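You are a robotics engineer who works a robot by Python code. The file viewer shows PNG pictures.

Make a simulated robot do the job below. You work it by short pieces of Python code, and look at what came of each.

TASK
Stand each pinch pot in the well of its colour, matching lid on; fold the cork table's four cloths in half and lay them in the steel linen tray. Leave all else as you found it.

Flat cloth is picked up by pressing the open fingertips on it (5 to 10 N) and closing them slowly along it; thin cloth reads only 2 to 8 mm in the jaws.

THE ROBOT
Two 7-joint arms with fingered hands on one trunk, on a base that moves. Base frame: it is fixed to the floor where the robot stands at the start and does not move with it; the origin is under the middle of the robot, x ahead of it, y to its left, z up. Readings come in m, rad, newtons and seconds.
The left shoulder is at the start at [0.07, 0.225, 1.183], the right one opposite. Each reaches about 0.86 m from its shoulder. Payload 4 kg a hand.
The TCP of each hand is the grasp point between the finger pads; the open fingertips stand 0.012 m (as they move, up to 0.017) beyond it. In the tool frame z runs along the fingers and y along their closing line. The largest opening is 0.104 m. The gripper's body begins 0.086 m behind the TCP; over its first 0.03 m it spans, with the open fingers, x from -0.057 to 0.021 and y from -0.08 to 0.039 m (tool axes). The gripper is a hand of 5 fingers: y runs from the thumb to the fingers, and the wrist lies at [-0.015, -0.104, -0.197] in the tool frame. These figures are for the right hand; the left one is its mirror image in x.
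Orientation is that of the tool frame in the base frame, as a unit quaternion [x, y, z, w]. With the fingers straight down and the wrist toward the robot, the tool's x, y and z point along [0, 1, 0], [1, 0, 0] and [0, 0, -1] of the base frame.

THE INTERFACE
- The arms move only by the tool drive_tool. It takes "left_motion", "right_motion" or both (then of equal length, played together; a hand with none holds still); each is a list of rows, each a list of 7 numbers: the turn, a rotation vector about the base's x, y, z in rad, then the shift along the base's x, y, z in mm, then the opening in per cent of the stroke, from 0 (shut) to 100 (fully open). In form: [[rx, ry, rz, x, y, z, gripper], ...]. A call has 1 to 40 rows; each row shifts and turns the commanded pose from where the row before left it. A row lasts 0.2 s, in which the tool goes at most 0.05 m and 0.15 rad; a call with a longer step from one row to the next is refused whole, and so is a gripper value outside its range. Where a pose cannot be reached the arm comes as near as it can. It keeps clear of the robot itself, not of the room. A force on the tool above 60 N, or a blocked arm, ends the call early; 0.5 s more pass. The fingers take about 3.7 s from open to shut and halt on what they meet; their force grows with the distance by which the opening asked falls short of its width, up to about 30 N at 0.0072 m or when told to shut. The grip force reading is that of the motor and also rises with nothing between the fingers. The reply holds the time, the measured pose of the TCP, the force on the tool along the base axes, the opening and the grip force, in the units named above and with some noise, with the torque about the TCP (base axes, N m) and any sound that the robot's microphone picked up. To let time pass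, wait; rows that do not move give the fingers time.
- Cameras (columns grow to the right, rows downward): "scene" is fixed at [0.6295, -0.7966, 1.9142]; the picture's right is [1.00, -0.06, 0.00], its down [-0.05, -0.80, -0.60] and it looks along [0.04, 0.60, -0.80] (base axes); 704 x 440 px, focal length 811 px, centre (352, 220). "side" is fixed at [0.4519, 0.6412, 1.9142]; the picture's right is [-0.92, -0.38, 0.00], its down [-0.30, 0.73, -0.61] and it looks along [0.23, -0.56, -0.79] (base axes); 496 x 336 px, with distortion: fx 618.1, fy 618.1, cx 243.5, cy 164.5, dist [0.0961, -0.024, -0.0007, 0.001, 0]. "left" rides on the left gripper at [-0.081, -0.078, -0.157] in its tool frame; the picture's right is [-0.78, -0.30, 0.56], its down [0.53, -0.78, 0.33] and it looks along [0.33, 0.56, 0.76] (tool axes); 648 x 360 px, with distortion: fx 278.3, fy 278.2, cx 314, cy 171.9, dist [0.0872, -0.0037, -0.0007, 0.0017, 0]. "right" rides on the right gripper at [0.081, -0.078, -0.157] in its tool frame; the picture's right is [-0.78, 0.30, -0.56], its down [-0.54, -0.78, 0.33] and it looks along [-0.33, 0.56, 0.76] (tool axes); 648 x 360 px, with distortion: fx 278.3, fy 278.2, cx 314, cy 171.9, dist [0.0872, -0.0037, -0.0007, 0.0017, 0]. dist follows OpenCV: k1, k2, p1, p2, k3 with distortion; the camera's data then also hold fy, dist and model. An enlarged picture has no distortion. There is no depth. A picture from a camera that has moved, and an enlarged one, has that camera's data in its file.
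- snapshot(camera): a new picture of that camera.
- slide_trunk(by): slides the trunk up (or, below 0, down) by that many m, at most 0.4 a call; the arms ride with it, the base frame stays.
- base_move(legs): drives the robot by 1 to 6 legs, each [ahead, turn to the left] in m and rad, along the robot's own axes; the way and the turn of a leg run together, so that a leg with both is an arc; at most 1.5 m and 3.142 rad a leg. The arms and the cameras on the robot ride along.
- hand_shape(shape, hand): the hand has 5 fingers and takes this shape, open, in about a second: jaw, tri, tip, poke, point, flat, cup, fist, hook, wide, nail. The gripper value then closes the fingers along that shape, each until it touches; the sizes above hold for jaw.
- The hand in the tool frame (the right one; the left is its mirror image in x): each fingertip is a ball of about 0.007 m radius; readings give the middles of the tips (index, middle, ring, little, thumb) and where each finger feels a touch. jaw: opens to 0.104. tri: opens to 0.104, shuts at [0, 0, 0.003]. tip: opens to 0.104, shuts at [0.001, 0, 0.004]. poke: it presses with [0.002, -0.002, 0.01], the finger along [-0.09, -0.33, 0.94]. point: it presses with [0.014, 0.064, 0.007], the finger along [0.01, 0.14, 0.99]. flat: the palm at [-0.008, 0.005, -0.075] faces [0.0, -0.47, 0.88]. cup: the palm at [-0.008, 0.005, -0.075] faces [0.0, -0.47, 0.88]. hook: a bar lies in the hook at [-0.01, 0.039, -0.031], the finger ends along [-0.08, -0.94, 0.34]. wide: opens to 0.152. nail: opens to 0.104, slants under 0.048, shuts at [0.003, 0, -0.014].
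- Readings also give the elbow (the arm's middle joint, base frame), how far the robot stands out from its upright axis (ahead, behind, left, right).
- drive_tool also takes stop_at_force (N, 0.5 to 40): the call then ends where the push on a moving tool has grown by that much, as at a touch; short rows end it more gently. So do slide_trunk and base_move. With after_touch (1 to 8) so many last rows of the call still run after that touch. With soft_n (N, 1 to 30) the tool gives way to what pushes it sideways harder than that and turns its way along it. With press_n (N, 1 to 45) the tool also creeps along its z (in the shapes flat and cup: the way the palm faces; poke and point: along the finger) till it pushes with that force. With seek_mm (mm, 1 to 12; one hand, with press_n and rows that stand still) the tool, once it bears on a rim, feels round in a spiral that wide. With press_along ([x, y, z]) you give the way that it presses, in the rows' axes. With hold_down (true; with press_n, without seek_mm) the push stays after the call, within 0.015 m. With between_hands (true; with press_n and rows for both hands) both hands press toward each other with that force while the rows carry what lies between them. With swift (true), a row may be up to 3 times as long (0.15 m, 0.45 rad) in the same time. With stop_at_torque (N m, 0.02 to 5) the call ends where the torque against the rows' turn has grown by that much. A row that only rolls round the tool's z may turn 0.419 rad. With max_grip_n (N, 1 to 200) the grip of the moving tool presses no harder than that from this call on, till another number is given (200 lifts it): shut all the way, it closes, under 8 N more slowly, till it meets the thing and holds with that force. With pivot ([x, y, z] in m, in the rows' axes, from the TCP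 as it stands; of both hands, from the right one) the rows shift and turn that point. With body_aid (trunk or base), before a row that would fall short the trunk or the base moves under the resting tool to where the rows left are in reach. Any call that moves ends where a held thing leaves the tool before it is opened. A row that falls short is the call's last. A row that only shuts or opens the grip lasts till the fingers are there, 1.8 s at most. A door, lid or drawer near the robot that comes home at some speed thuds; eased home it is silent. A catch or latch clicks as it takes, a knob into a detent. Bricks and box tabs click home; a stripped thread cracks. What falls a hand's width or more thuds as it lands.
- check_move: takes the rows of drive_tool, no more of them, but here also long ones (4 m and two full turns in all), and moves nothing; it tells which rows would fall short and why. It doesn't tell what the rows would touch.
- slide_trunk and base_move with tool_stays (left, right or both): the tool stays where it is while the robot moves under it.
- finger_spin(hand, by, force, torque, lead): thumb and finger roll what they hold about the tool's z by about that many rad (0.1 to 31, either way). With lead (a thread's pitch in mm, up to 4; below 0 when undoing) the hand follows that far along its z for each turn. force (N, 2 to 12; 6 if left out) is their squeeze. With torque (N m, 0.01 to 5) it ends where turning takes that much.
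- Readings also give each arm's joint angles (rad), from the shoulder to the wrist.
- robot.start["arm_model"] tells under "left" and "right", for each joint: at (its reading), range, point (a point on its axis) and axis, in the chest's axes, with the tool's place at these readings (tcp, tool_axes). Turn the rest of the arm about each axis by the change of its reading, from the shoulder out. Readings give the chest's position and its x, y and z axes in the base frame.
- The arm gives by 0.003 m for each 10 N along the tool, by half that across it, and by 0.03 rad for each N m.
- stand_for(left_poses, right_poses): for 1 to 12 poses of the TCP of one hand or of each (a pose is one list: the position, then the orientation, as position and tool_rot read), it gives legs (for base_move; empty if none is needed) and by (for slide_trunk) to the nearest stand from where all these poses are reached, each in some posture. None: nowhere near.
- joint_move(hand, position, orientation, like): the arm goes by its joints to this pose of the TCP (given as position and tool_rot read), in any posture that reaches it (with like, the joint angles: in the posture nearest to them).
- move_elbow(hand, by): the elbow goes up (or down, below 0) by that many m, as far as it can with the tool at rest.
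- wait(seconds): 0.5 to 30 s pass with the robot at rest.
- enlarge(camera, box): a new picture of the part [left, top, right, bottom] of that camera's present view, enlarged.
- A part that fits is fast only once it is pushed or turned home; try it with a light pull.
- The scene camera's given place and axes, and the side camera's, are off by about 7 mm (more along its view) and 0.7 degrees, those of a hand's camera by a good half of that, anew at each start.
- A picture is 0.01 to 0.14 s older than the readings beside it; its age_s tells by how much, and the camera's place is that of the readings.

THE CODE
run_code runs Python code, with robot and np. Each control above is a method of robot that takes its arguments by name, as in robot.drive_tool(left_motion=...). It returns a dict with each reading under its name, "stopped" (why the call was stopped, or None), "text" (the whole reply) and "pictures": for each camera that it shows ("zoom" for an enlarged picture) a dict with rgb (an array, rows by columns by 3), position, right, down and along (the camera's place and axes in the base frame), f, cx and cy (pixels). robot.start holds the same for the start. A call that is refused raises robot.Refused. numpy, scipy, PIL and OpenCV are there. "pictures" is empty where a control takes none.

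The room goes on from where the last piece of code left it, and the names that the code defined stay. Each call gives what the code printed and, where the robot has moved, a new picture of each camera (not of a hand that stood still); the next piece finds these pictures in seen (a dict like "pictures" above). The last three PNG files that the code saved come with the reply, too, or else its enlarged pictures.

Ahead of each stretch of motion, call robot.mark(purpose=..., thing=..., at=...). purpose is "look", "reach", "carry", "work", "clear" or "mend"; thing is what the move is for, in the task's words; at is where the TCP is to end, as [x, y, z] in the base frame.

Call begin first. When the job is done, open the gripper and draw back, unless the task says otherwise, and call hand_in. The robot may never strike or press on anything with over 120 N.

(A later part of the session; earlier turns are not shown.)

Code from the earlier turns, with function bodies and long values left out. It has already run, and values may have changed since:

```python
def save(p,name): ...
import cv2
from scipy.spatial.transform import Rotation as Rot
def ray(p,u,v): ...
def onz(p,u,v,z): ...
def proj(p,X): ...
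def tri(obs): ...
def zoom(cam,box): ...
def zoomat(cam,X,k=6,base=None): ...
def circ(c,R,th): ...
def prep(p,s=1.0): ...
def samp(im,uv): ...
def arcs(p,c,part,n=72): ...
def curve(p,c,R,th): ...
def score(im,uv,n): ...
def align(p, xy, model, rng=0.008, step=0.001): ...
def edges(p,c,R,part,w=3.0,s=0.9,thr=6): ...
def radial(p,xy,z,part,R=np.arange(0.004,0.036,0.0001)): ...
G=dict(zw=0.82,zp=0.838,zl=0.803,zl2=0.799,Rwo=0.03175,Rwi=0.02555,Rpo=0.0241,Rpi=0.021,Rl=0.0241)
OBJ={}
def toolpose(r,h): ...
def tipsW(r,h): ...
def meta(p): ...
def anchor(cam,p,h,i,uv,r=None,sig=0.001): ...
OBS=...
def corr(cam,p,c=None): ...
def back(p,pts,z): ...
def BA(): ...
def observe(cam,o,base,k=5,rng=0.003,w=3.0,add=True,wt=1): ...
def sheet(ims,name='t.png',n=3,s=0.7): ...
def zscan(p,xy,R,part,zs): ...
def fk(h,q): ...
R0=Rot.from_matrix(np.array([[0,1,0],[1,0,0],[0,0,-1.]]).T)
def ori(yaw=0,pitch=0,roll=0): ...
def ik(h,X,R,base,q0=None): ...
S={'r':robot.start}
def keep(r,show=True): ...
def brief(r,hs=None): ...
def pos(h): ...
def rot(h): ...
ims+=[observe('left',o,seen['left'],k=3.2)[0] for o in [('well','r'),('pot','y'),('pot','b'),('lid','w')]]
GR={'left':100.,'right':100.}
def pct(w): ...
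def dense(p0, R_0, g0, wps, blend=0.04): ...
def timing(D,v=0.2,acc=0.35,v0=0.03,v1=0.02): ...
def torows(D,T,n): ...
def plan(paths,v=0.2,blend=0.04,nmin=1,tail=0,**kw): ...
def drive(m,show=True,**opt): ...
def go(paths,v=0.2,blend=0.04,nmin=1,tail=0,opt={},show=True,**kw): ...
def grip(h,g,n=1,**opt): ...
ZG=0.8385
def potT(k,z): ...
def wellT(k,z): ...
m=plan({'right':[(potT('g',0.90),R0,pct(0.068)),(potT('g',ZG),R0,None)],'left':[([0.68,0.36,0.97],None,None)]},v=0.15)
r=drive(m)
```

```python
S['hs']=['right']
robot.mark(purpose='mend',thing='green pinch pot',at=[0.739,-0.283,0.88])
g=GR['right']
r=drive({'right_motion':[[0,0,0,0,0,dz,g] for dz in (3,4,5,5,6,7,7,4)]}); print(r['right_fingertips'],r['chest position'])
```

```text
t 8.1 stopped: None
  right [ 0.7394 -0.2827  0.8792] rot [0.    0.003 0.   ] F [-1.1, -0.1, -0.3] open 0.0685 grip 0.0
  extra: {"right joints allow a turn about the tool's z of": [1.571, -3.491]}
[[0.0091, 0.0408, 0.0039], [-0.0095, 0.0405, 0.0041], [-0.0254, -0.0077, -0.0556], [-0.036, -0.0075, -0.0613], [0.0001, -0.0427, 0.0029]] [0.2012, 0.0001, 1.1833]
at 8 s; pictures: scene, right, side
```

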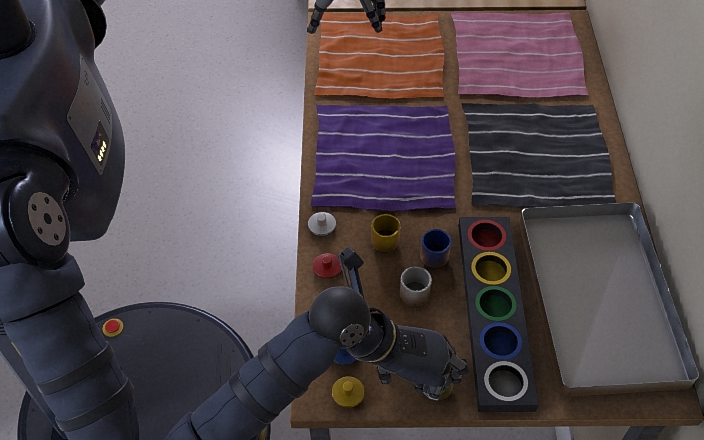

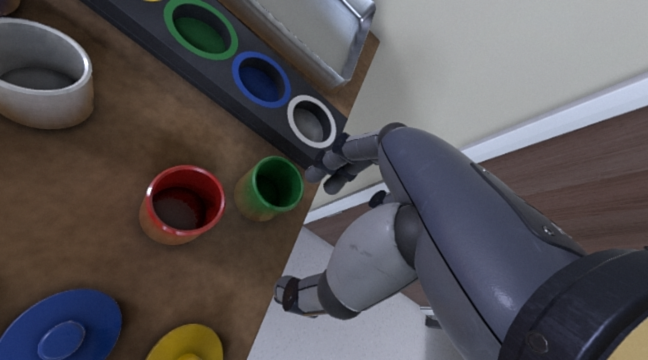

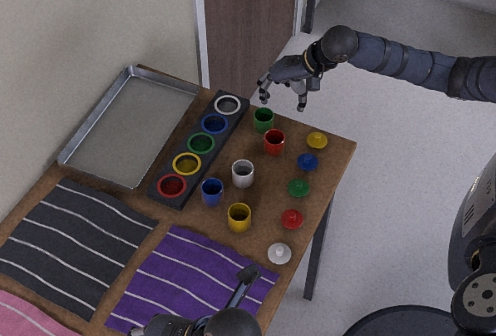

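```python
OBS=[o for o in OBS if o['obj']!=('pot','g')]
OBJ['pot','g']=np.array([0.773,-0.267])
im,xy,_=observe('side',('pot','g'),seen['side'],k=6,rng=0.012,add=False); OBJ['pot','g']=xy
ims=[im]+[observe('side',('pot','g'),seen['side'],k=6)[0]]
ims+=[observe('right',o,seen['right'],k=3)[0] for o in [('pot','g'),('pot','r'),('well','w'),('well','b')]]
BA(); sheet(ims)
```

```text
side ('pot', 'g') [ 0.7769 -0.2604] d mm [3.9 6.6]
side ('pot', 'g') [ 0.7769 -0.2604] d mm [0. 0.]
right ('pot', 'g') [ 0.7767 -0.2607] d mm [-0.2 -0.2]
right ('pot', 'r') [ 0.7296 -0.2081] d mm [-0.1 -0.3]
right ('well', 'w') [ 0.8745 -0.2722] d mm [-0.2 -0.2]
right ('well', 'b') [ 0.8787 -0.2064] d mm [-0.2 -0.3]
side ('pot', 'y') Rpo far 35 0.00033
side ('pot', 'b') Rpo far 36 0.00032
side ('pot', 'r') Rpo far 36 0.00032
anchor scene [ 0.7 -0.7]
anchor scene [ 0.4 -0.7]
anchor scene [-1.8 -0.2]
anchor side [-0.5 -0.8]
anchor side [ 0.6 -0.1]
anchor side [-0.9 -1. ]
anchor right [-0.3  1.4]
anchor right [-1.   0.9]
anchor right [-0.3  1. ]
anchor right [ 1.3 -1.6]
anchor left [-0.1  0.7]
anchor left [ 0.3 -0.2]
anchor left [-0.2  0.7]
anchor left [-1.8 -0.6]
scene [-0.0055 -0.0027  0.0094  0.0081 -0.0046  0.0073]
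right [ 0.0009 -0.0034 -0.0027 -0.0038  0.0055  0.0057]
left [-0.0006 -0.0028  0.0018 -0.005   0.002  -0.0053]
side [ 0.0007  0.0025 -0.0084 -0.0033 -0.0013 -0.0028]
('well', 'r') [ 0.891  -0.0085] [0.0004 0.0004]
('well', 'y') [ 0.8869 -0.0745] [0.0004 0.0004]
('well', 'g') [ 0.8828 -0.1403] [0.0004 0.0004]
('well', 'b') [ 0.8788 -0.2062] [0.0004 0.0004]
('well', 'w') [ 0.8748 -0.2721] [0.0004 0.0004]
('pot', 'y') [0.7245 0.0093] [0.0003 0.0003]
('pot', 'b') [ 0.8032 -0.0276] [0.0003 0.0004]
('pot', 'w') [ 0.762  -0.0991] [0.0003 0.0003]
('pot', 'r') [ 0.7297 -0.208 ] [0.0003 0.0004]
('pot', 'g') [ 0.7768 -0.2606] [0.0004 0.0004]
('lid', 'w') [0.6198 0.0477] [0.0003 0.0004]
('lid', 'r') [ 0.6244 -0.0393] [0.0003 0.0004]
('lid', 'g') [ 0.6391 -0.1205] [0.0003 0.0004]
('lid', 'b') [ 0.6438 -0.1969] [0.0003 0.0004]
('lid', 'y') [ 0.6447 -0.2648] [0.0003 0.0004]
{'zw': (0.8258, 0.0005), 'zp': (0.8437, 0.0005), 'zl': (0.8093, 0.0005), 'zl2': (0.8057, 0.0005), 'Rwo': (0.0316, 0.0), 'Rwi': (0.0253, 0.0), 'Rpo': (0.024, 0.0001), 'Rpi': (0.0209, 0.0), 'Rl': (0.0239, 0.0001)}
at 8 s; pictures: t.png
```

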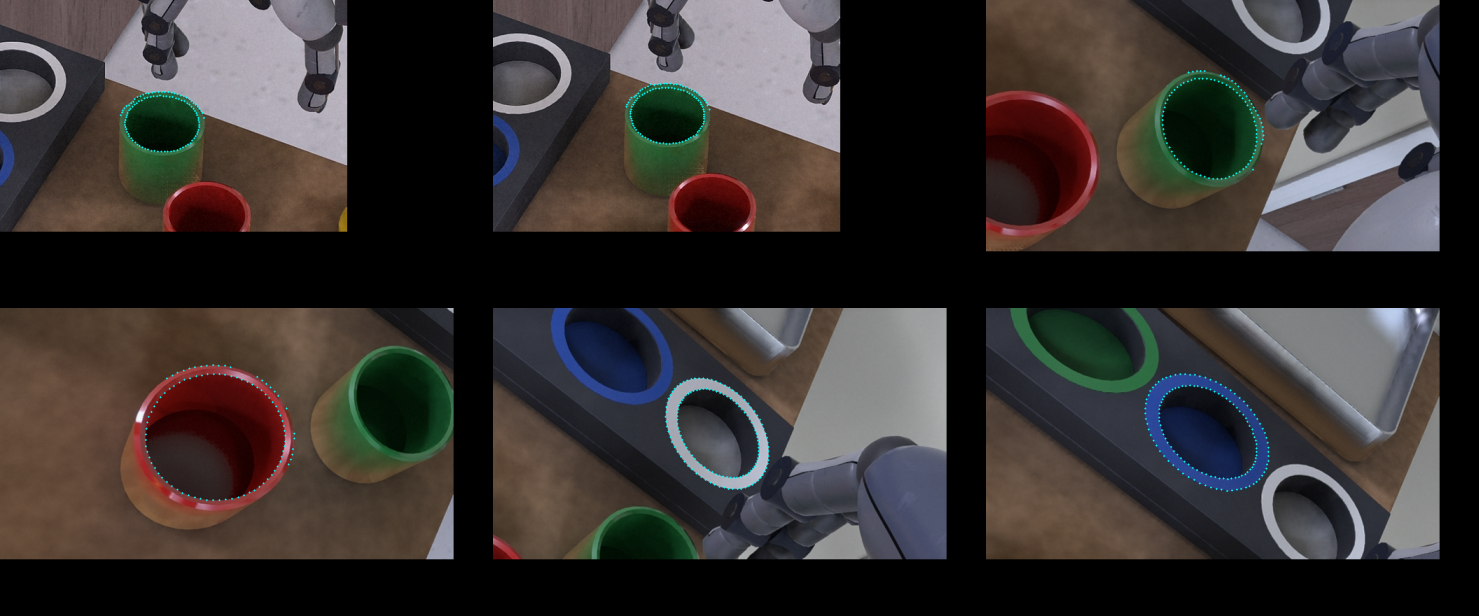

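```python
CMD={h:(pos(h),rot(h)) for h in ('left','right')}
CMD['right']=(pos('right'),R0)
def plan(paths,v=0.2,blend=0.04,nmin=1,tail=0,**kw):
    Ds={h:dense(*CMD[h],GR[h],w,blend) for h,w in paths.items()}
    Ts={h:timing(D,v,**kw) for h,D in Ds.items()}
    n=max(nmin,int(np.ceil(max(T[-1] for T in Ts.values())/0.2)))
    out={h+'_motion':torows(Ds[h],Ts[h],n) for h in Ds}
    for k in out: out[k]+= [[0,0,0,0,0,0,out[k][-1][6]]]*tail
    return out
def sync(hs=('left','right')):
    for h in hs: CMD[h]=(pos(h),rot(h))
def drive(m,show=True,**opt):
    r=robot.drive_tool(**m,**opt); keep(r,False)
    for k in m:
        h=k.split('_')[0]; GR[h]=m[k][-1][6]; p,R=CMD[h]
        for row in m[k]: p=p+np.array(row[3:6])/1000; R=Rot.from_rotvec(row[:3])*R
        CMD[h]=(p,R)
        if r['stopped'] or 'press_n' in opt or 'soft_n' in opt: CMD[h]=(pos(h),R if (R*rot(h).inv()).magnitude()<0.05 else rot(h))
    if show: brief(r)
    return r
def brief(r,hs=None):
    print('t',r.get('t'),'stopped:',r['stopped'])
    for h in (hs or S.get('hs',['left','right'])):
        e=(Rot.from_quat(r[h+'_tool_rot'])*R0.inv()).as_rotvec()
        print(' ',h,np.array(r[h+'_position']),'err mm',((np.array(r[h+'_position'])-CMD[h][0])*1000).round(1),'rot',e.round(3),'F',r[h+'_contact_force'],'open',r[h+'_opening'],'grip',r[h+'_finger_force'])
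    ex=[k for k in r if k not in robot.start and 'allow a turn' not in k]
    if ex: print('  extra:',{k:r[k] for k in ex})
robot.mark(purpose='reach',thing='green pinch pot',at=potT('g',ZG).tolist())
r=go({'right':[(potT('g',0.872),R0,pct(0.072))]},v=0.08)
r=go({'right':[(potT('g',ZG),R0,None)]},v=0.03,opt=dict(stop_at_force=6))
```

```text
t 9.3 stopped: None
  right [ 0.7753 -0.2603  0.872 ] err mm [-0.8  0.3  0. ] rot [0.    0.003 0.   ] F [0.3, -0.1, 0.1] open 0.072 grip 0.1
t 10.9 stopped: None
  right [ 0.7758 -0.2602  0.8386] err mm [-0.3  0.4  0.1] rot [0.    0.003 0.   ] F [-0.7, -0.9, 1.2] open 0.072 grip 0.0
at 11 s; pictures: scene, right, side
```

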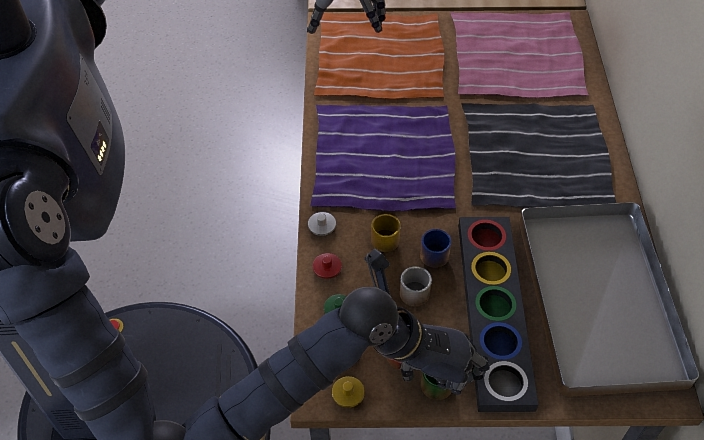

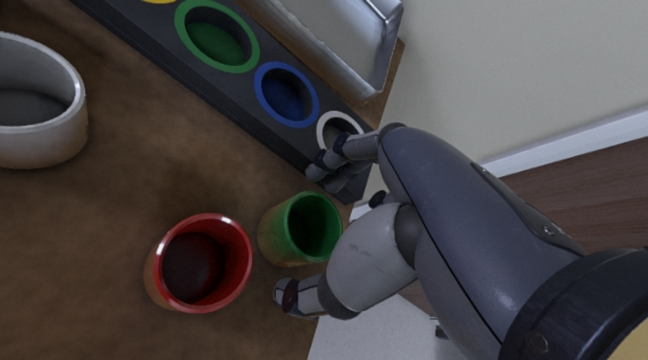

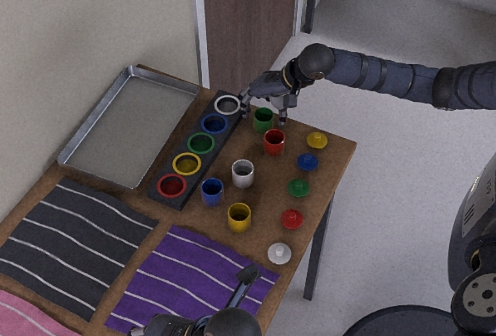

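```python
print(S['r']['t'],CMD['right'][0],GR)
r=grip('right',pct(0.036),n=1,max_grip_n=10); print(r['right_fingertips'])
im,xy,_=observe('side',('pot','g'),seen['side'],k=6,add=False)
a=zoomat('right',[0.777,-0.26,0.83],k=2.5,base=corr('right',robot.snapshot(camera='right')['pictures']['right']))
sheet([im,a['rgb']],n=2,s=1)
```

```text
10.9 [ 0.7761 -0.2606  0.8385] {'left': 100.0, 'right': 69.23076923076923}
t 12.4 stopped: None
  right [ 0.7759 -0.2602  0.8388] err mm [-0.2  0.4  0.3] rot [0.    0.003 0.   ] F [-0.8, -0.8, 1.3] open 0.0405 grip 10.2
  extra: {'left_mean force': [0.25, 0.56, 0.59], 'right_mean force': [-0.67, -0.91, 1.38], 'right_touch': [[0.0066, 0.0232, 0.0046], [-0.0069, 0.0219, 0.0036], None, None, [0.0007, -0.0239, 0.0033]]}
[[0.0093, 0.0266, 0.0043], [-0.0092, 0.0267, 0.0044], [-0.0254, -0.007, -0.0599], [-0.0359, -0.0076, -0.0667], [0.0002, -0.0291, 0.0027]]
side ('pot', 'g') [ 0.7765 -0.2603] d mm [-0.3  0.2]
at 12 s; pictures: scene, right, side, t.png
```

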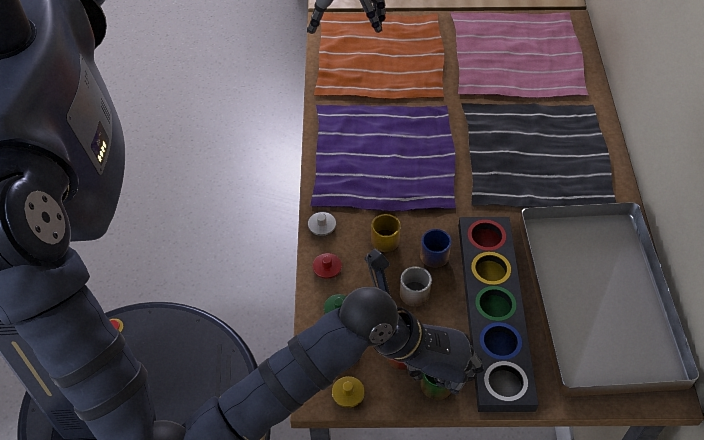

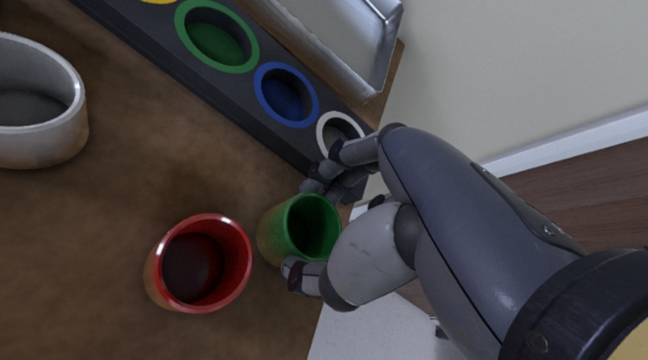

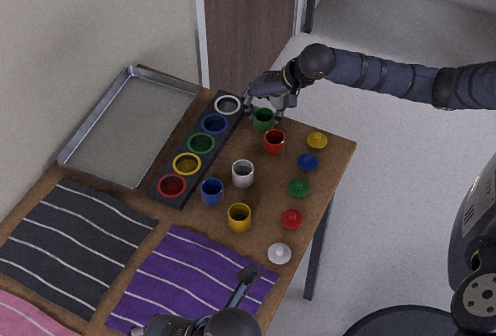

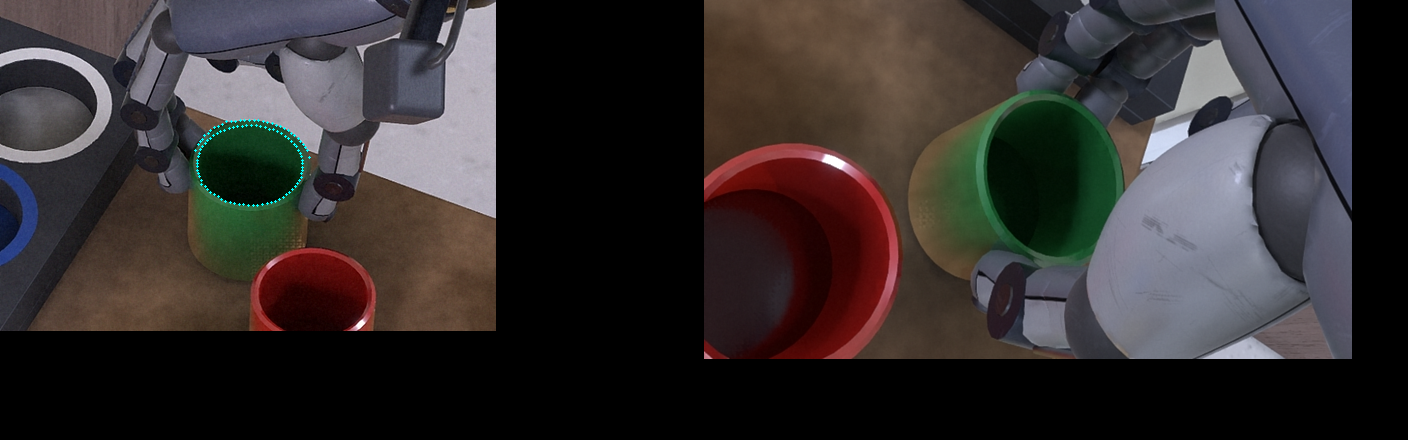

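```python
def fitheld(views,c0,models,rng=0.003):
    # horizontal position of a held round thing from several cameras; models: (R,dz,part)
    out=[];ims=[]
    for cam,k in views:
        base=corr(cam,robot.snapshot(camera=cam)['pictures'][cam])
        p=corr(cam,zoomat(cam,c0,k=k,base=base)); m=[(R,c0[2]+dz,part) for R,dz,part in models]
        xy=align(p,c0[:2],m,rng=rng,step=0.00075); im=np.asarray(p['rgb']).copy()
        for R,z,part in m:
            for q in proj(p,circ([*xy,z],R,arcs(p,[*xy,z],part))): cv2.circle(im,(int(round(q[0])),int(round(q[1]))),1,(0,255,255),-1)
        out.append(xy);ims.append(im)
    return np.array(out),ims
POTM=[(0.024,0,'far'),(0.0209,0,'all'),(0.024,-0.0422,'near')]
ZH=0.875
robot.mark(purpose='carry',thing='green pinch pot',at=wellT('g',0.848).tolist())
r=go({'right':[(potT('g',0.905),R0,None),(wellT('g',0.905),R0,None),(wellT('g',ZH),R0,None)]},v=0.13,blend=0.03)
xy,ims=fitheld([('right',2.5),('side',6),('scene',6)],np.array([*OBJ['well','g'],G['zp']+pos('right')[2]-0.8387]),POTM)
print((xy-OBJ['well','g'])*1000); sheet(ims,s=0.8)
```

```text
t 15.1 stopped: None
  right [ 0.8816 -0.1403  0.8752] err mm [-0.5  0.   0.2] rot [-0.001  0.004  0.   ] F [0.7, -1.6, -0.7] open 0.0403 grip 10.1
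  extra: {'right_touch': [[0.0072, 0.0212, 0.0038], [-0.0073, 0.0223, 0.0046], None, None, [0.0011, -0.0242, 0.0033]]}
[[-1.1994  0.2188]
 [-1.2365  0.1613]
 [-1.0736 -0.0726]]
at 15 s; pictures: scene, right, side, t.png
```

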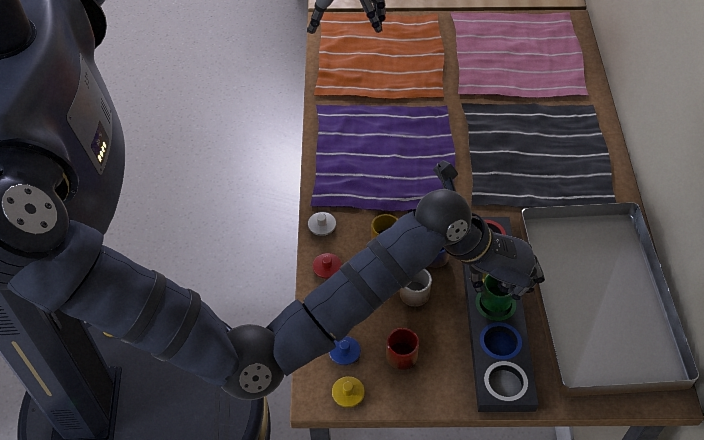

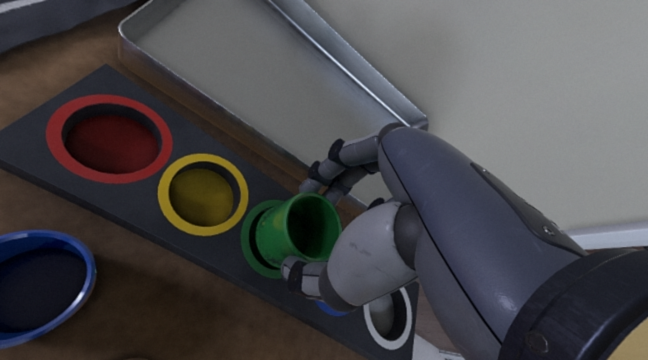

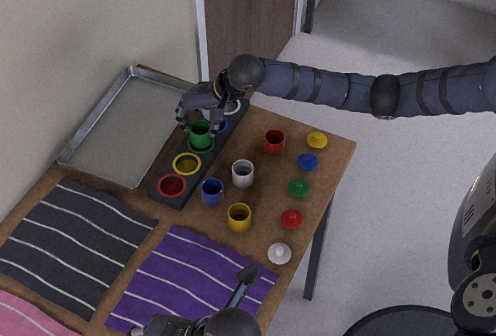

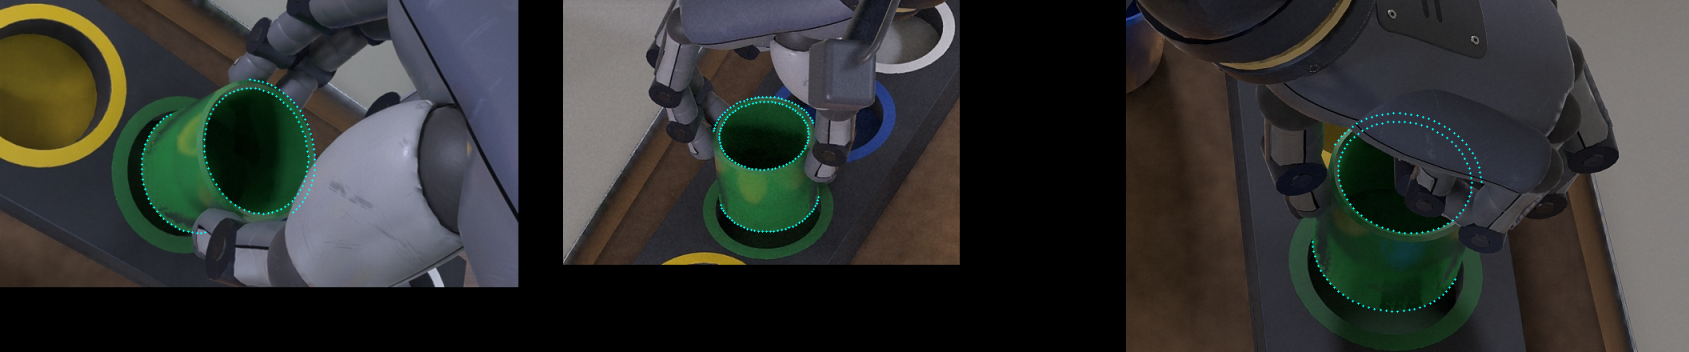

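```python
def lower_into(d,z,f=6):
    p=CMD['right'][0]; q=p+[d[0],d[1],0]
    return go({'right':[([q[0],q[1],p[2]-0.005],R0,None),([q[0],q[1],z],R0,None)]},v=0.025,blend=0.003,tail=0,opt=dict(stop_at_force=f))
d=OBJ['well','g']-np.median(xy,0)
r=lower_into(d,0.8472)
```

```text
t 16.6 stopped: None
  right [ 0.8831 -0.1405  0.8483] err mm [-0.2 -0.   1.1] rot [0. 0. 0.] F [0.6, -0.3, 2.9] open 0.0403 grip 10.3
  extra: {'right_touch': [[0.0072, 0.0213, 0.0043], [-0.0068, 0.0224, 0.0042], None, None, [0.0015, -0.0232, 0.0025]]}
at 17 s; pictures: scene, right, side
```

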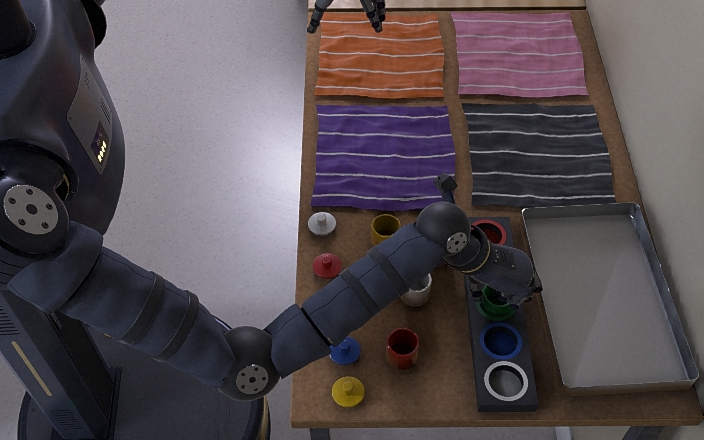

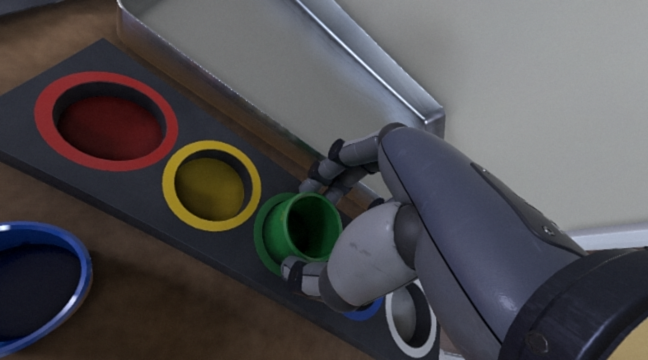

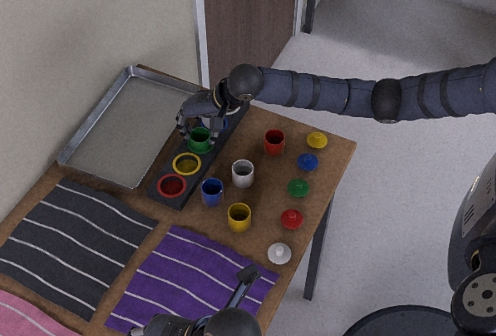

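```python
def potT(k,z): return np.array([*(OBJ['pot',k]+[0.0002,0]),z])
def wellT(k,z): return np.array([*(OBJ['well',k]+[0.0005,0]),z])
NAME=dict(r='red',y='yellow',g='green',b='blue',w='white')
def release(thing,w):
    p=CMD['right'][0]
    robot.mark(purpose='clear',thing=thing,at=(p+[0,0,0.045]).tolist())
    return grip('right',pct(w),show=False)
def fetch_pot(k,zg=ZG,w=0.072):
    p=CMD['right'][0]
    robot.mark(purpose='reach',thing=NAME[k]+' pinch pot',at=potT(k,zg).tolist())
    go({'right':[([p[0],p[1],0.90],R0,pct(w)),(potT(k,0.895),R0,None),(potT(k,0.868),R0,None)]},v=0.14,blend=0.025)
    r=go({'right':[(potT(k,zg),R0,None)]},v=0.03,opt=dict(stop_at_force=6))
    assert not r['stopped'] and abs(pos('right')[2]-zg)<0.002
    r=grip('right',pct(0.036),max_grip_n=10)
    assert 0.037<r['right_opening']<0.045
    S['zg']=pos('right')[2]
def carry_pot(k,zc=0.912):
    robot.mark(purpose='carry',thing=NAME[k]+' pinch pot',at=wellT(k,S['zg']+0.0095).tolist())
    dz=S['zg']-0.8387
    go({'right':[(potT(k,zc+dz),R0,None),(wellT(k,zc+dz),R0,None),(wellT(k,ZH+dz),R0,None)]},v=0.14,blend=0.018)
    xy,ims=fitheld([('right',2.5),('side',6),('scene',6)],np.array([*OBJ['well',k],G['zp']+pos('right')[2]-S['zg']]),POTM)
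    print((xy-OBJ['well',k])*1000); sheet(ims,s=0.7)
    return xy
release('green pinch pot',0.058)
fetch_pot('w')
xy=carry_pot('w',0.918)
```

```text
t 20.5 stopped: None
  right [ 0.7611 -0.0994  0.868 ] err mm [-1.1 -0.3  0. ] rot [-0.001  0.001  0.   ] F [-0.6, 0.4, 0.6] open 0.0715 grip 0.1
t 22.2 stopped: None
  right [ 0.7616 -0.0993  0.8388] err mm [-0.6 -0.2  0.3] rot [-0.001  0.001  0.   ] F [-0.1, -0.3, 0.4] open 0.0715 grip 0.1
t 23.7 stopped: None
  right [ 0.7615 -0.099   0.8386] err mm [-0.7  0.1  0.1] rot [0.    0.003 0.   ] F [-0.1, -0.7, 0.5] open 0.0403 grip 10.1
  extra: {'left_mean force': [0.42, 0.39, 0.35], 'right_mean force': [-0.07, -0.52, 0.39], 'right_touch': [[0.0064, 0.0216, 0.0036], [-0.0076, 0.0234, 0.0042], None, None, [0.0004, -0.0243, 0.0033]]}
t 26.9 stopped: None
  right [ 0.8749 -0.272   0.8751] err mm [-0.4  0.1  0.2] rot [ 0.    -0.003  0.003] F [-0.8, -1.8, 0.3] open 0.0402 grip 10.0
  extra: {'right_touch': [[0.0071, 0.0221, 0.004], [-0.0083, 0.0231, 0.0041], None, None, [0.0004, -0.0244, 0.0027]]}
[[ 0.653   0.1111]
 [ 0.6472 -0.1929]
 [ 0.7889 -0.126 ]]
at 27 s; pictures: scene, right, side, t.png
```

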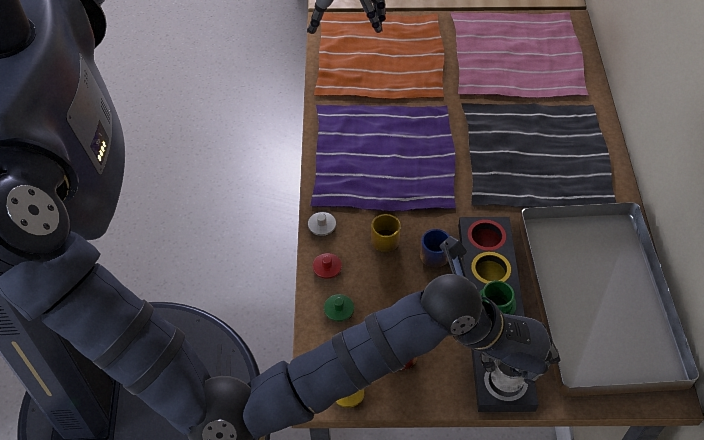

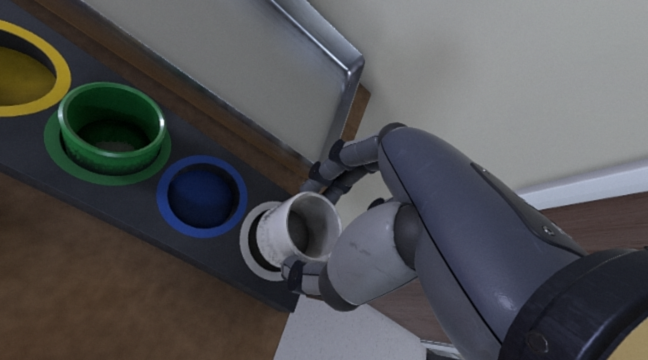

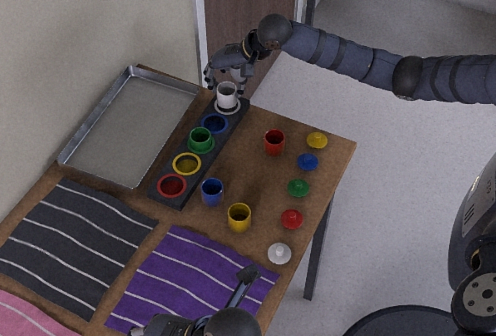

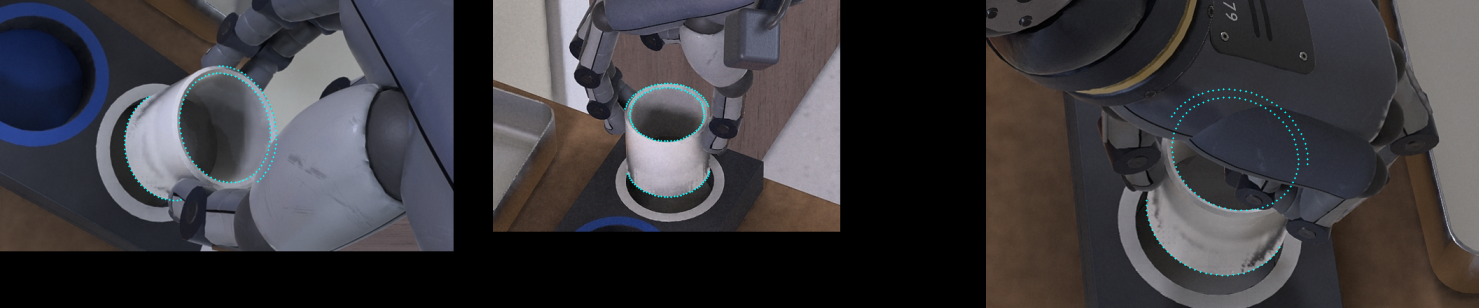

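```python
def seat_pot(k,xy):
    d=OBJ['well',k]-np.median(xy,0); assert np.linalg.norm(d)<0.003
    zt=S['zg']+0.0095
    r=lower_into(d,zt-0.001)
    assert abs(pos('right')[2]-zt)<0.002
    release(NAME[k]+' pinch pot',0.058)
seat_pot('w',xy)
fetch_pot('r')
xy=carry_pot('r',0.92)
```

```text
t 28.5 stopped: None
  right [ 0.8744 -0.2717  0.8484] err mm [-0.2  0.3  1.3] rot [ 0.    -0.003  0.003] F [0.1, 0.3, 1.6] open 0.0402 grip 10.5
  extra: {'right_touch': [[0.007, 0.0215, 0.0044], [-0.008, 0.0241, 0.004], None, None, [-0.0004, -0.024, 0.0032]]}
t 32.5 stopped: None
  right [ 0.7292 -0.2078  0.8688] err mm [-0.7  0.2  0.8] rot [ 0.    -0.003  0.   ] F [0.1, 0.0, 1.1] open 0.0718 grip 0.1
t 34.1 stopped: None
  right [ 0.7296 -0.2075  0.8393] err mm [-0.3  0.5  0.8] rot [ 0.    -0.003  0.003] F [-0.5, 0.9, 1.9] open 0.0718 grip 0.0
t 35.6 stopped: None
  right [ 0.7296 -0.2075  0.8394] err mm [-0.3  0.5  0.9] rot [ 0.    -0.003  0.   ] F [-0.1, 0.9, 2.0] open 0.039 grip 10.4
  extra: {'left_mean force': [-0.56, 0.38, 0.52], 'right_mean force': [-0.27, 0.74, 2.04], 'right_touch': [[0.0075, 0.0216, 0.0034], [-0.0082, 0.0221, 0.0045], None, None, [0.0, -0.0244, 0.0025]]}
t 39.2 stopped: None
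  right [ 0.8911 -0.008   0.8759] err mm [-0.4  0.5  0.2] rot [-0.001 -0.004  0.003] F [-0.4, -0.6, 0.9] open 0.0392 grip 9.8
  extra: {'right_touch': [[0.0068, 0.0213, 0.0037], [-0.008, 0.0221, 0.0037], None, None, [0.0005, -0.0258, 0.003]]}
[[-0.5352 -0.2488]
 [-0.2826 -0.3949]
 [-0.4728 -0.3801]]
at 39 s; pictures: scene, right, side, t.png
```

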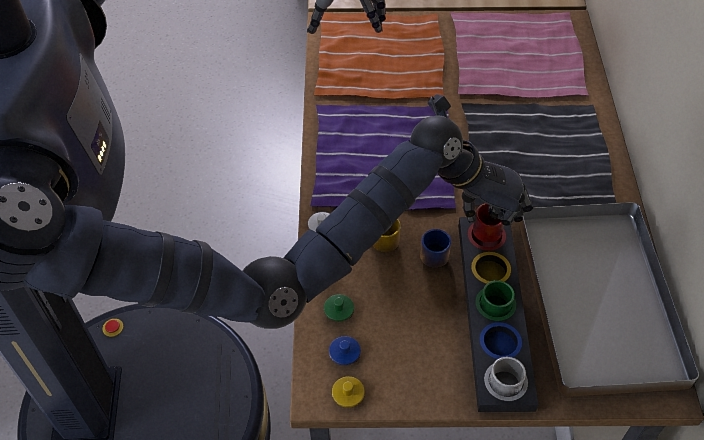

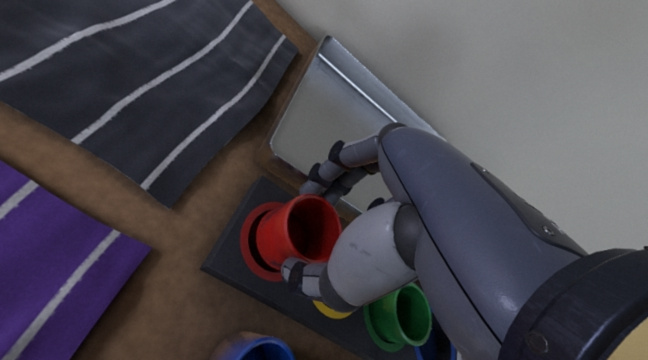

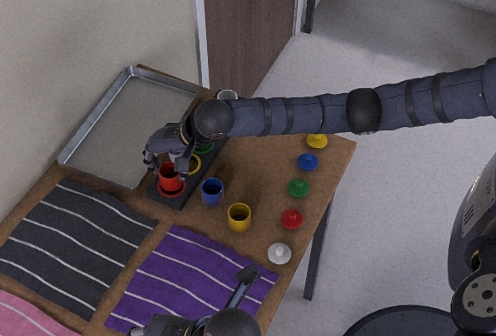

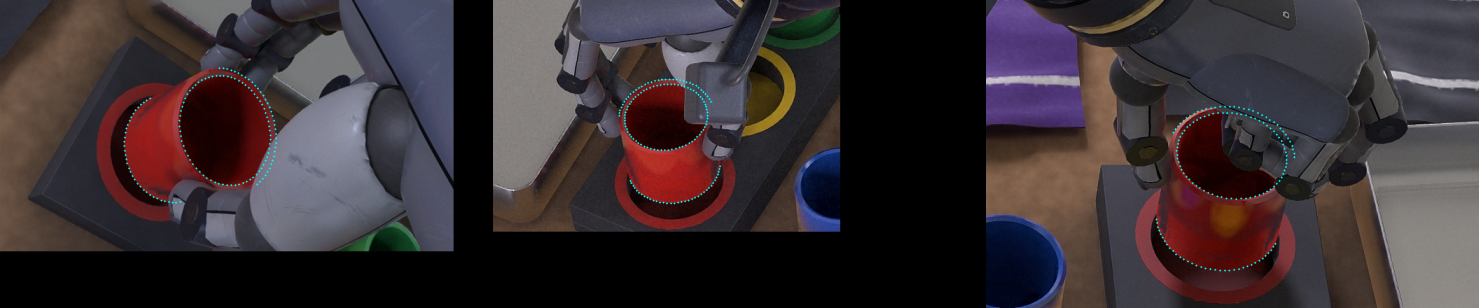

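```python
seat_pot('r',xy)
fetch_pot('y')
xy=carry_pot('y',0.92)
```

```text
t 40.9 stopped: None
  right [ 0.8916 -0.0077  0.8492] err mm [-0.4  0.5  1.3] rot [-0.001 -0.004  0.003] F [0.5, -0.4, 1.9] open 0.0392 grip 10.0
  extra: {'right_touch': [[0.0067, 0.0217, 0.0041], [-0.0082, 0.0217, 0.0043], None, None, [0.0, -0.0245, 0.0036]]}
t 45.1 stopped: None
  right [0.7244 0.0091 0.8685] err mm [-0.3 -0.2  0.5] rot [-0.001 -0.001  0.   ] F [-0.3, -0.5, 0.9] open 0.073 grip 0.2
t 46.8 stopped: None
  right [0.7241 0.0094 0.8393] err mm [-0.6  0.1  0.8] rot [-0.001 -0.004  0.   ] F [0.4, -1.0, 1.0] open 0.073 grip 0.0
t 48.2 stopped: None
  right [0.7239 0.0098 0.8392] err mm [-0.8  0.5  0.7] rot [-0.001 -0.004  0.003] F [0.4, -1.1, 0.7] open 0.0402 grip 9.5
  extra: {'left_mean force': [1.28, 0.81, 0.0], 'right_mean force': [0.28, -1.0, 0.82], 'right_touch': [[0.0072, 0.0207, 0.0039], [-0.0069, 0.0215, 0.004], None, None, [0.0, -0.0241, 0.0025]]}
t 51.4 stopped: None
  right [ 0.8869 -0.0736  0.8765] err mm [-0.5  0.9  1. ] rot [-0.001 -0.004  0.003] F [1.2, -0.8, 1.2] open 0.0397 grip 9.9
  extra: {'right_touch': [[0.0075, 0.0213, 0.0044], [-0.0069, 0.0221, 0.0035], None, None, [0.0005, -0.0253, 0.0033]]}
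[[-0.6069  0.5765]
 [-0.0331  0.1934]
 [ 0.2333  0.6097]]
at 51 s; pictures: scene, right, side, t.png
```

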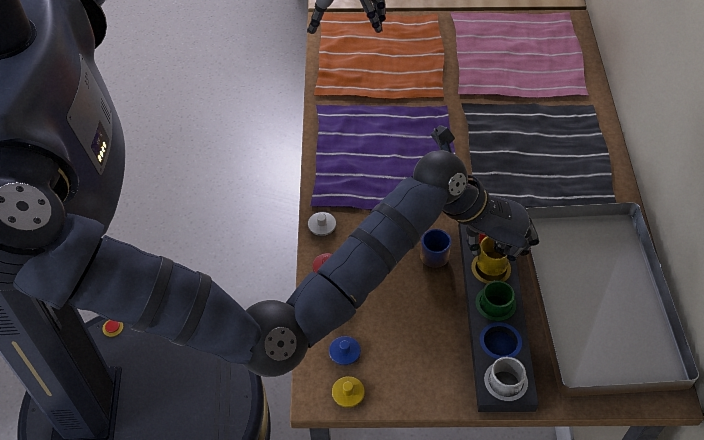

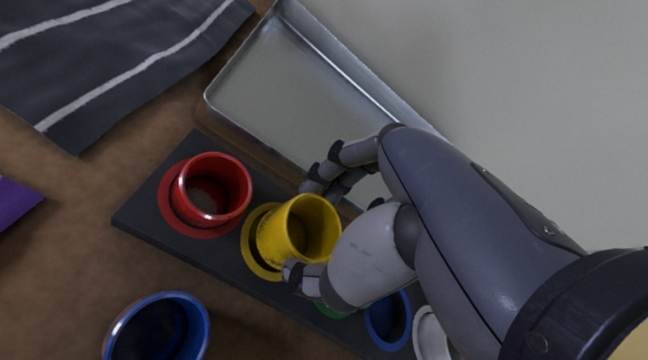

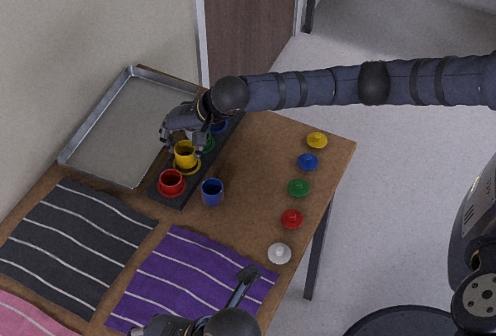

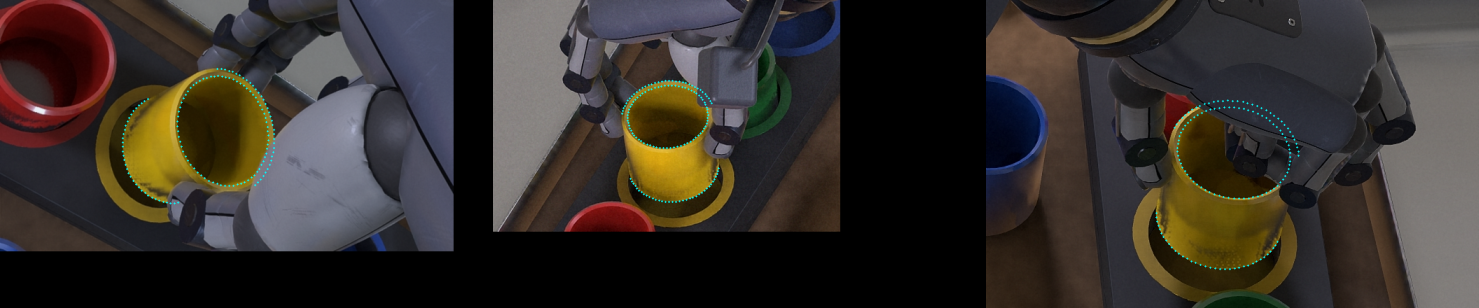

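```python
seat_pot('y',xy)
fetch_pot('b',zg=0.8392,w=0.066)
xy=carry_pot('b',0.92)
```

```text
t 52.9 stopped: None
  right [ 0.8869 -0.0746  0.8488] err mm [-0.5  0.5  1.1] rot [-0.001 -0.001  0.   ] F [-0.3, 0.6, 1.0] open 0.0398 grip 9.6
  extra: {'right_touch': [[0.0062, 0.0211, 0.0045], [-0.0074, 0.0221, 0.0038], None, None, [0.0001, -0.0252, 0.0029]]}
t 56.5 stopped: None
  right [ 0.8028 -0.027   0.869 ] err mm [-0.6  0.6  1. ] rot [-0.001 -0.001  0.   ] F [-0.6, 0.3, 1.9] open 0.0638 grip 0.0
t 58.0 stopped: None
  right [ 0.8031 -0.027   0.8401] err mm [-0.3  0.6  0.9] rot [-0.001 -0.001  0.   ] F [0.1, -0.2, 0.7] open 0.0638 grip 0.0
t 59.1 stopped: None
  right [ 0.8032 -0.0272  0.8403] err mm [-0.2  0.4  1.1] rot [-0.001 -0.004  0.   ] F [0.2, -0.3, 0.6] open 0.043 grip 10.3
  extra: {'left_mean force': [0.63, 0.42, 0.78], 'right_mean force': [0.17, -0.15, 0.71], 'right_touch': [[0.0073, 0.0239, 0.0039], [-0.0064, 0.0233, 0.0035], None, None, [0.0002, -0.0228, 0.0022]]}
t 62.2 stopped: None
  right [ 0.8793 -0.2052  0.8778] err mm [-0.   1.   1.2] rot [ 0.    -0.003  0.003] F [-0.1, -1.3, 1.1] open 0.0419 grip 10.0
  extra: {'right_touch': [[0.0058, 0.0238, 0.0045], [-0.0071, 0.0241, 0.0035], None, None, [0.0003, -0.022, 0.0022]]}
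[[1.925  0.7275]
 [2.0837 0.5567]
 [2.1543 0.5929]]
at 62 s; pictures: scene, right, side, t.png
```

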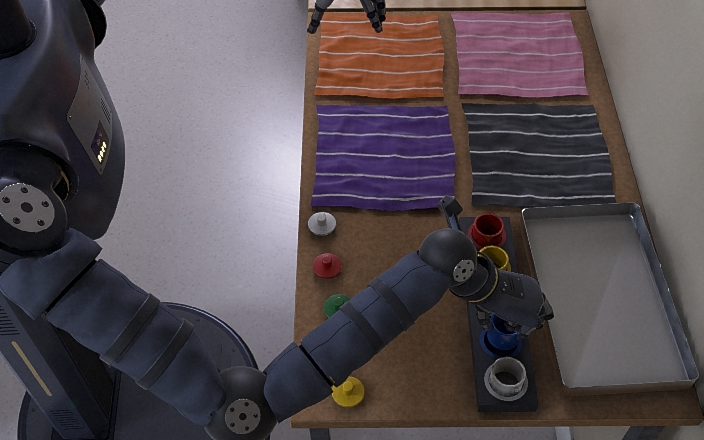

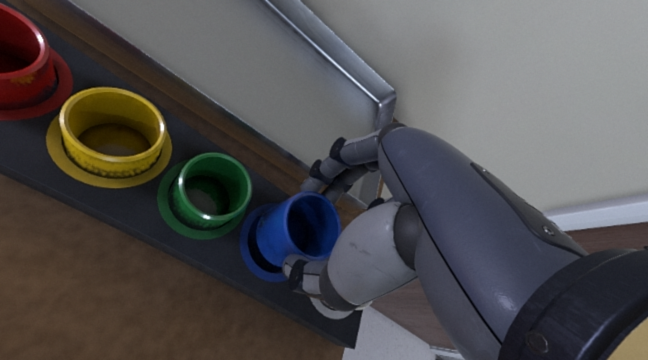

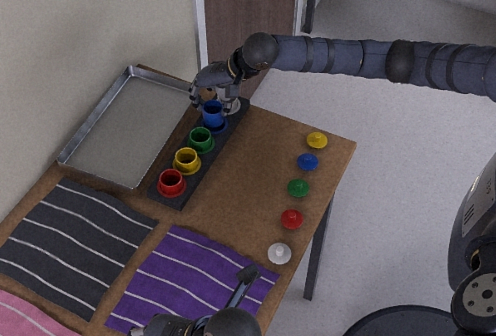

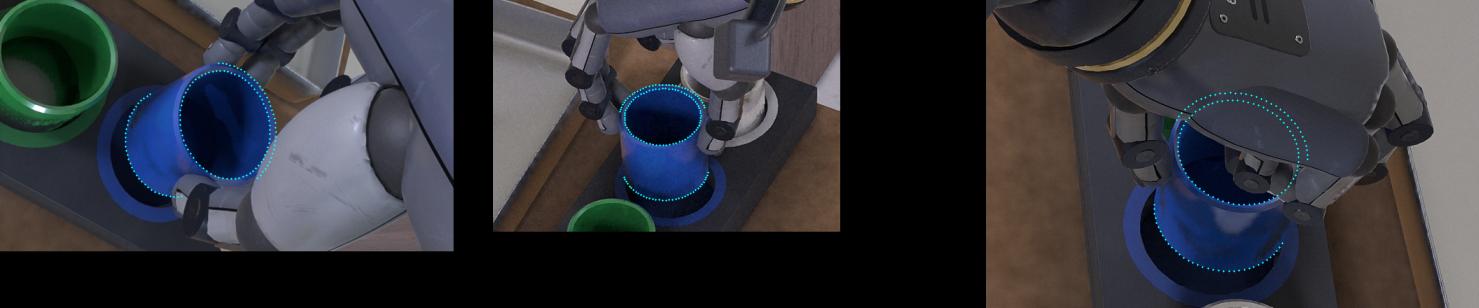

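```python
CMD['right']=(CMD['right'][0]+[-0.0003,0.0006,0.001],R0)
seat_pot('b',xy)
ZL=0.8235
def lidT(k,z): return np.array([*(OBJ['lid',k]+[-0.0008,0]),z])
def reach_lid(k,w=0.042,zup=0.905):
    p=CMD['right'][0]
    robot.mark(purpose='reach',thing=NAME[k]+' lid',at=lidT(k,ZL).tolist())
    m=plan({'right':[([p[0],p[1],zup],R0,None),(lidT(k,0.885),R0,pct(w)),(lidT(k,0.848),R0,None)]},v=0.16,blend=0.025)
    c=robot.check_move(**m)['text']; assert 'every row is in reach' in c,c
    drive(m)
    r=go({'right':[(lidT(k,ZL),R0,None)]},v=0.03,opt=dict(stop_at_force=6))
    assert not r['stopped'] and abs(pos('right')[2]-ZL)<0.002
reach_lid('y')
POT={}
ims=[]
for k in 'rygbw':
    xy,im=fitheld([('side',6),('scene',6)],np.array([*OBJ['well',k],G['zp']+0.0095]),POTM[:2]); POT[k]=xy.mean(0); ims.append(im[1])
    print(k,((xy-OBJ['well',k])*1000).round(1).tolist())
ims.append(zoomat('right',[*OBJ['lid','y'],0.82],k=3,base=corr('right',robot.snapshot(camera='right')['pictures']['right']))['rgb'])
sheet(ims)
```

```text
t 63.8 stopped: None
  right [ 0.8772 -0.2064  0.8503] err mm [ 0.3 -0.2  1.5] rot [-0.001 -0.004  0.   ] F [0.3, -0.9, 4.0] open 0.0414 grip 10.2
  extra: {'right_touch': [[0.0073, 0.024, 0.0034], [-0.0068, 0.0236, 0.0036], None, None, [0.0009, -0.0216, 0.0029]]}
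t 68.3 stopped: None
  right [ 0.6441 -0.2646  0.8483] err mm [0.2 0.2 0.3] rot [ 0.    -0.003  0.   ] F [-1.7, -0.6, 1.8] open 0.0422 grip 0.1
t 69.8 stopped: None
  right [ 0.6439 -0.2645  0.8237] err mm [-0.   0.3  0.2] rot [-0.001 -0.004  0.   ] F [0.7, -0.1, 1.0] open 0.0422 grip 0.1
r [[-0.0, -0.6], [0.0, 0.0]]
y [[-0.2, -0.5], [-0.3, 0.1]]
g [[0.6, -0.4], [0.6, 0.1]]
b [[0.2, -0.5], [0.2, 0.1]]
w [[0.1, -0.1], [0.2, 0.4]]
at 70 s; pictures: scene, right, side, t.png
```

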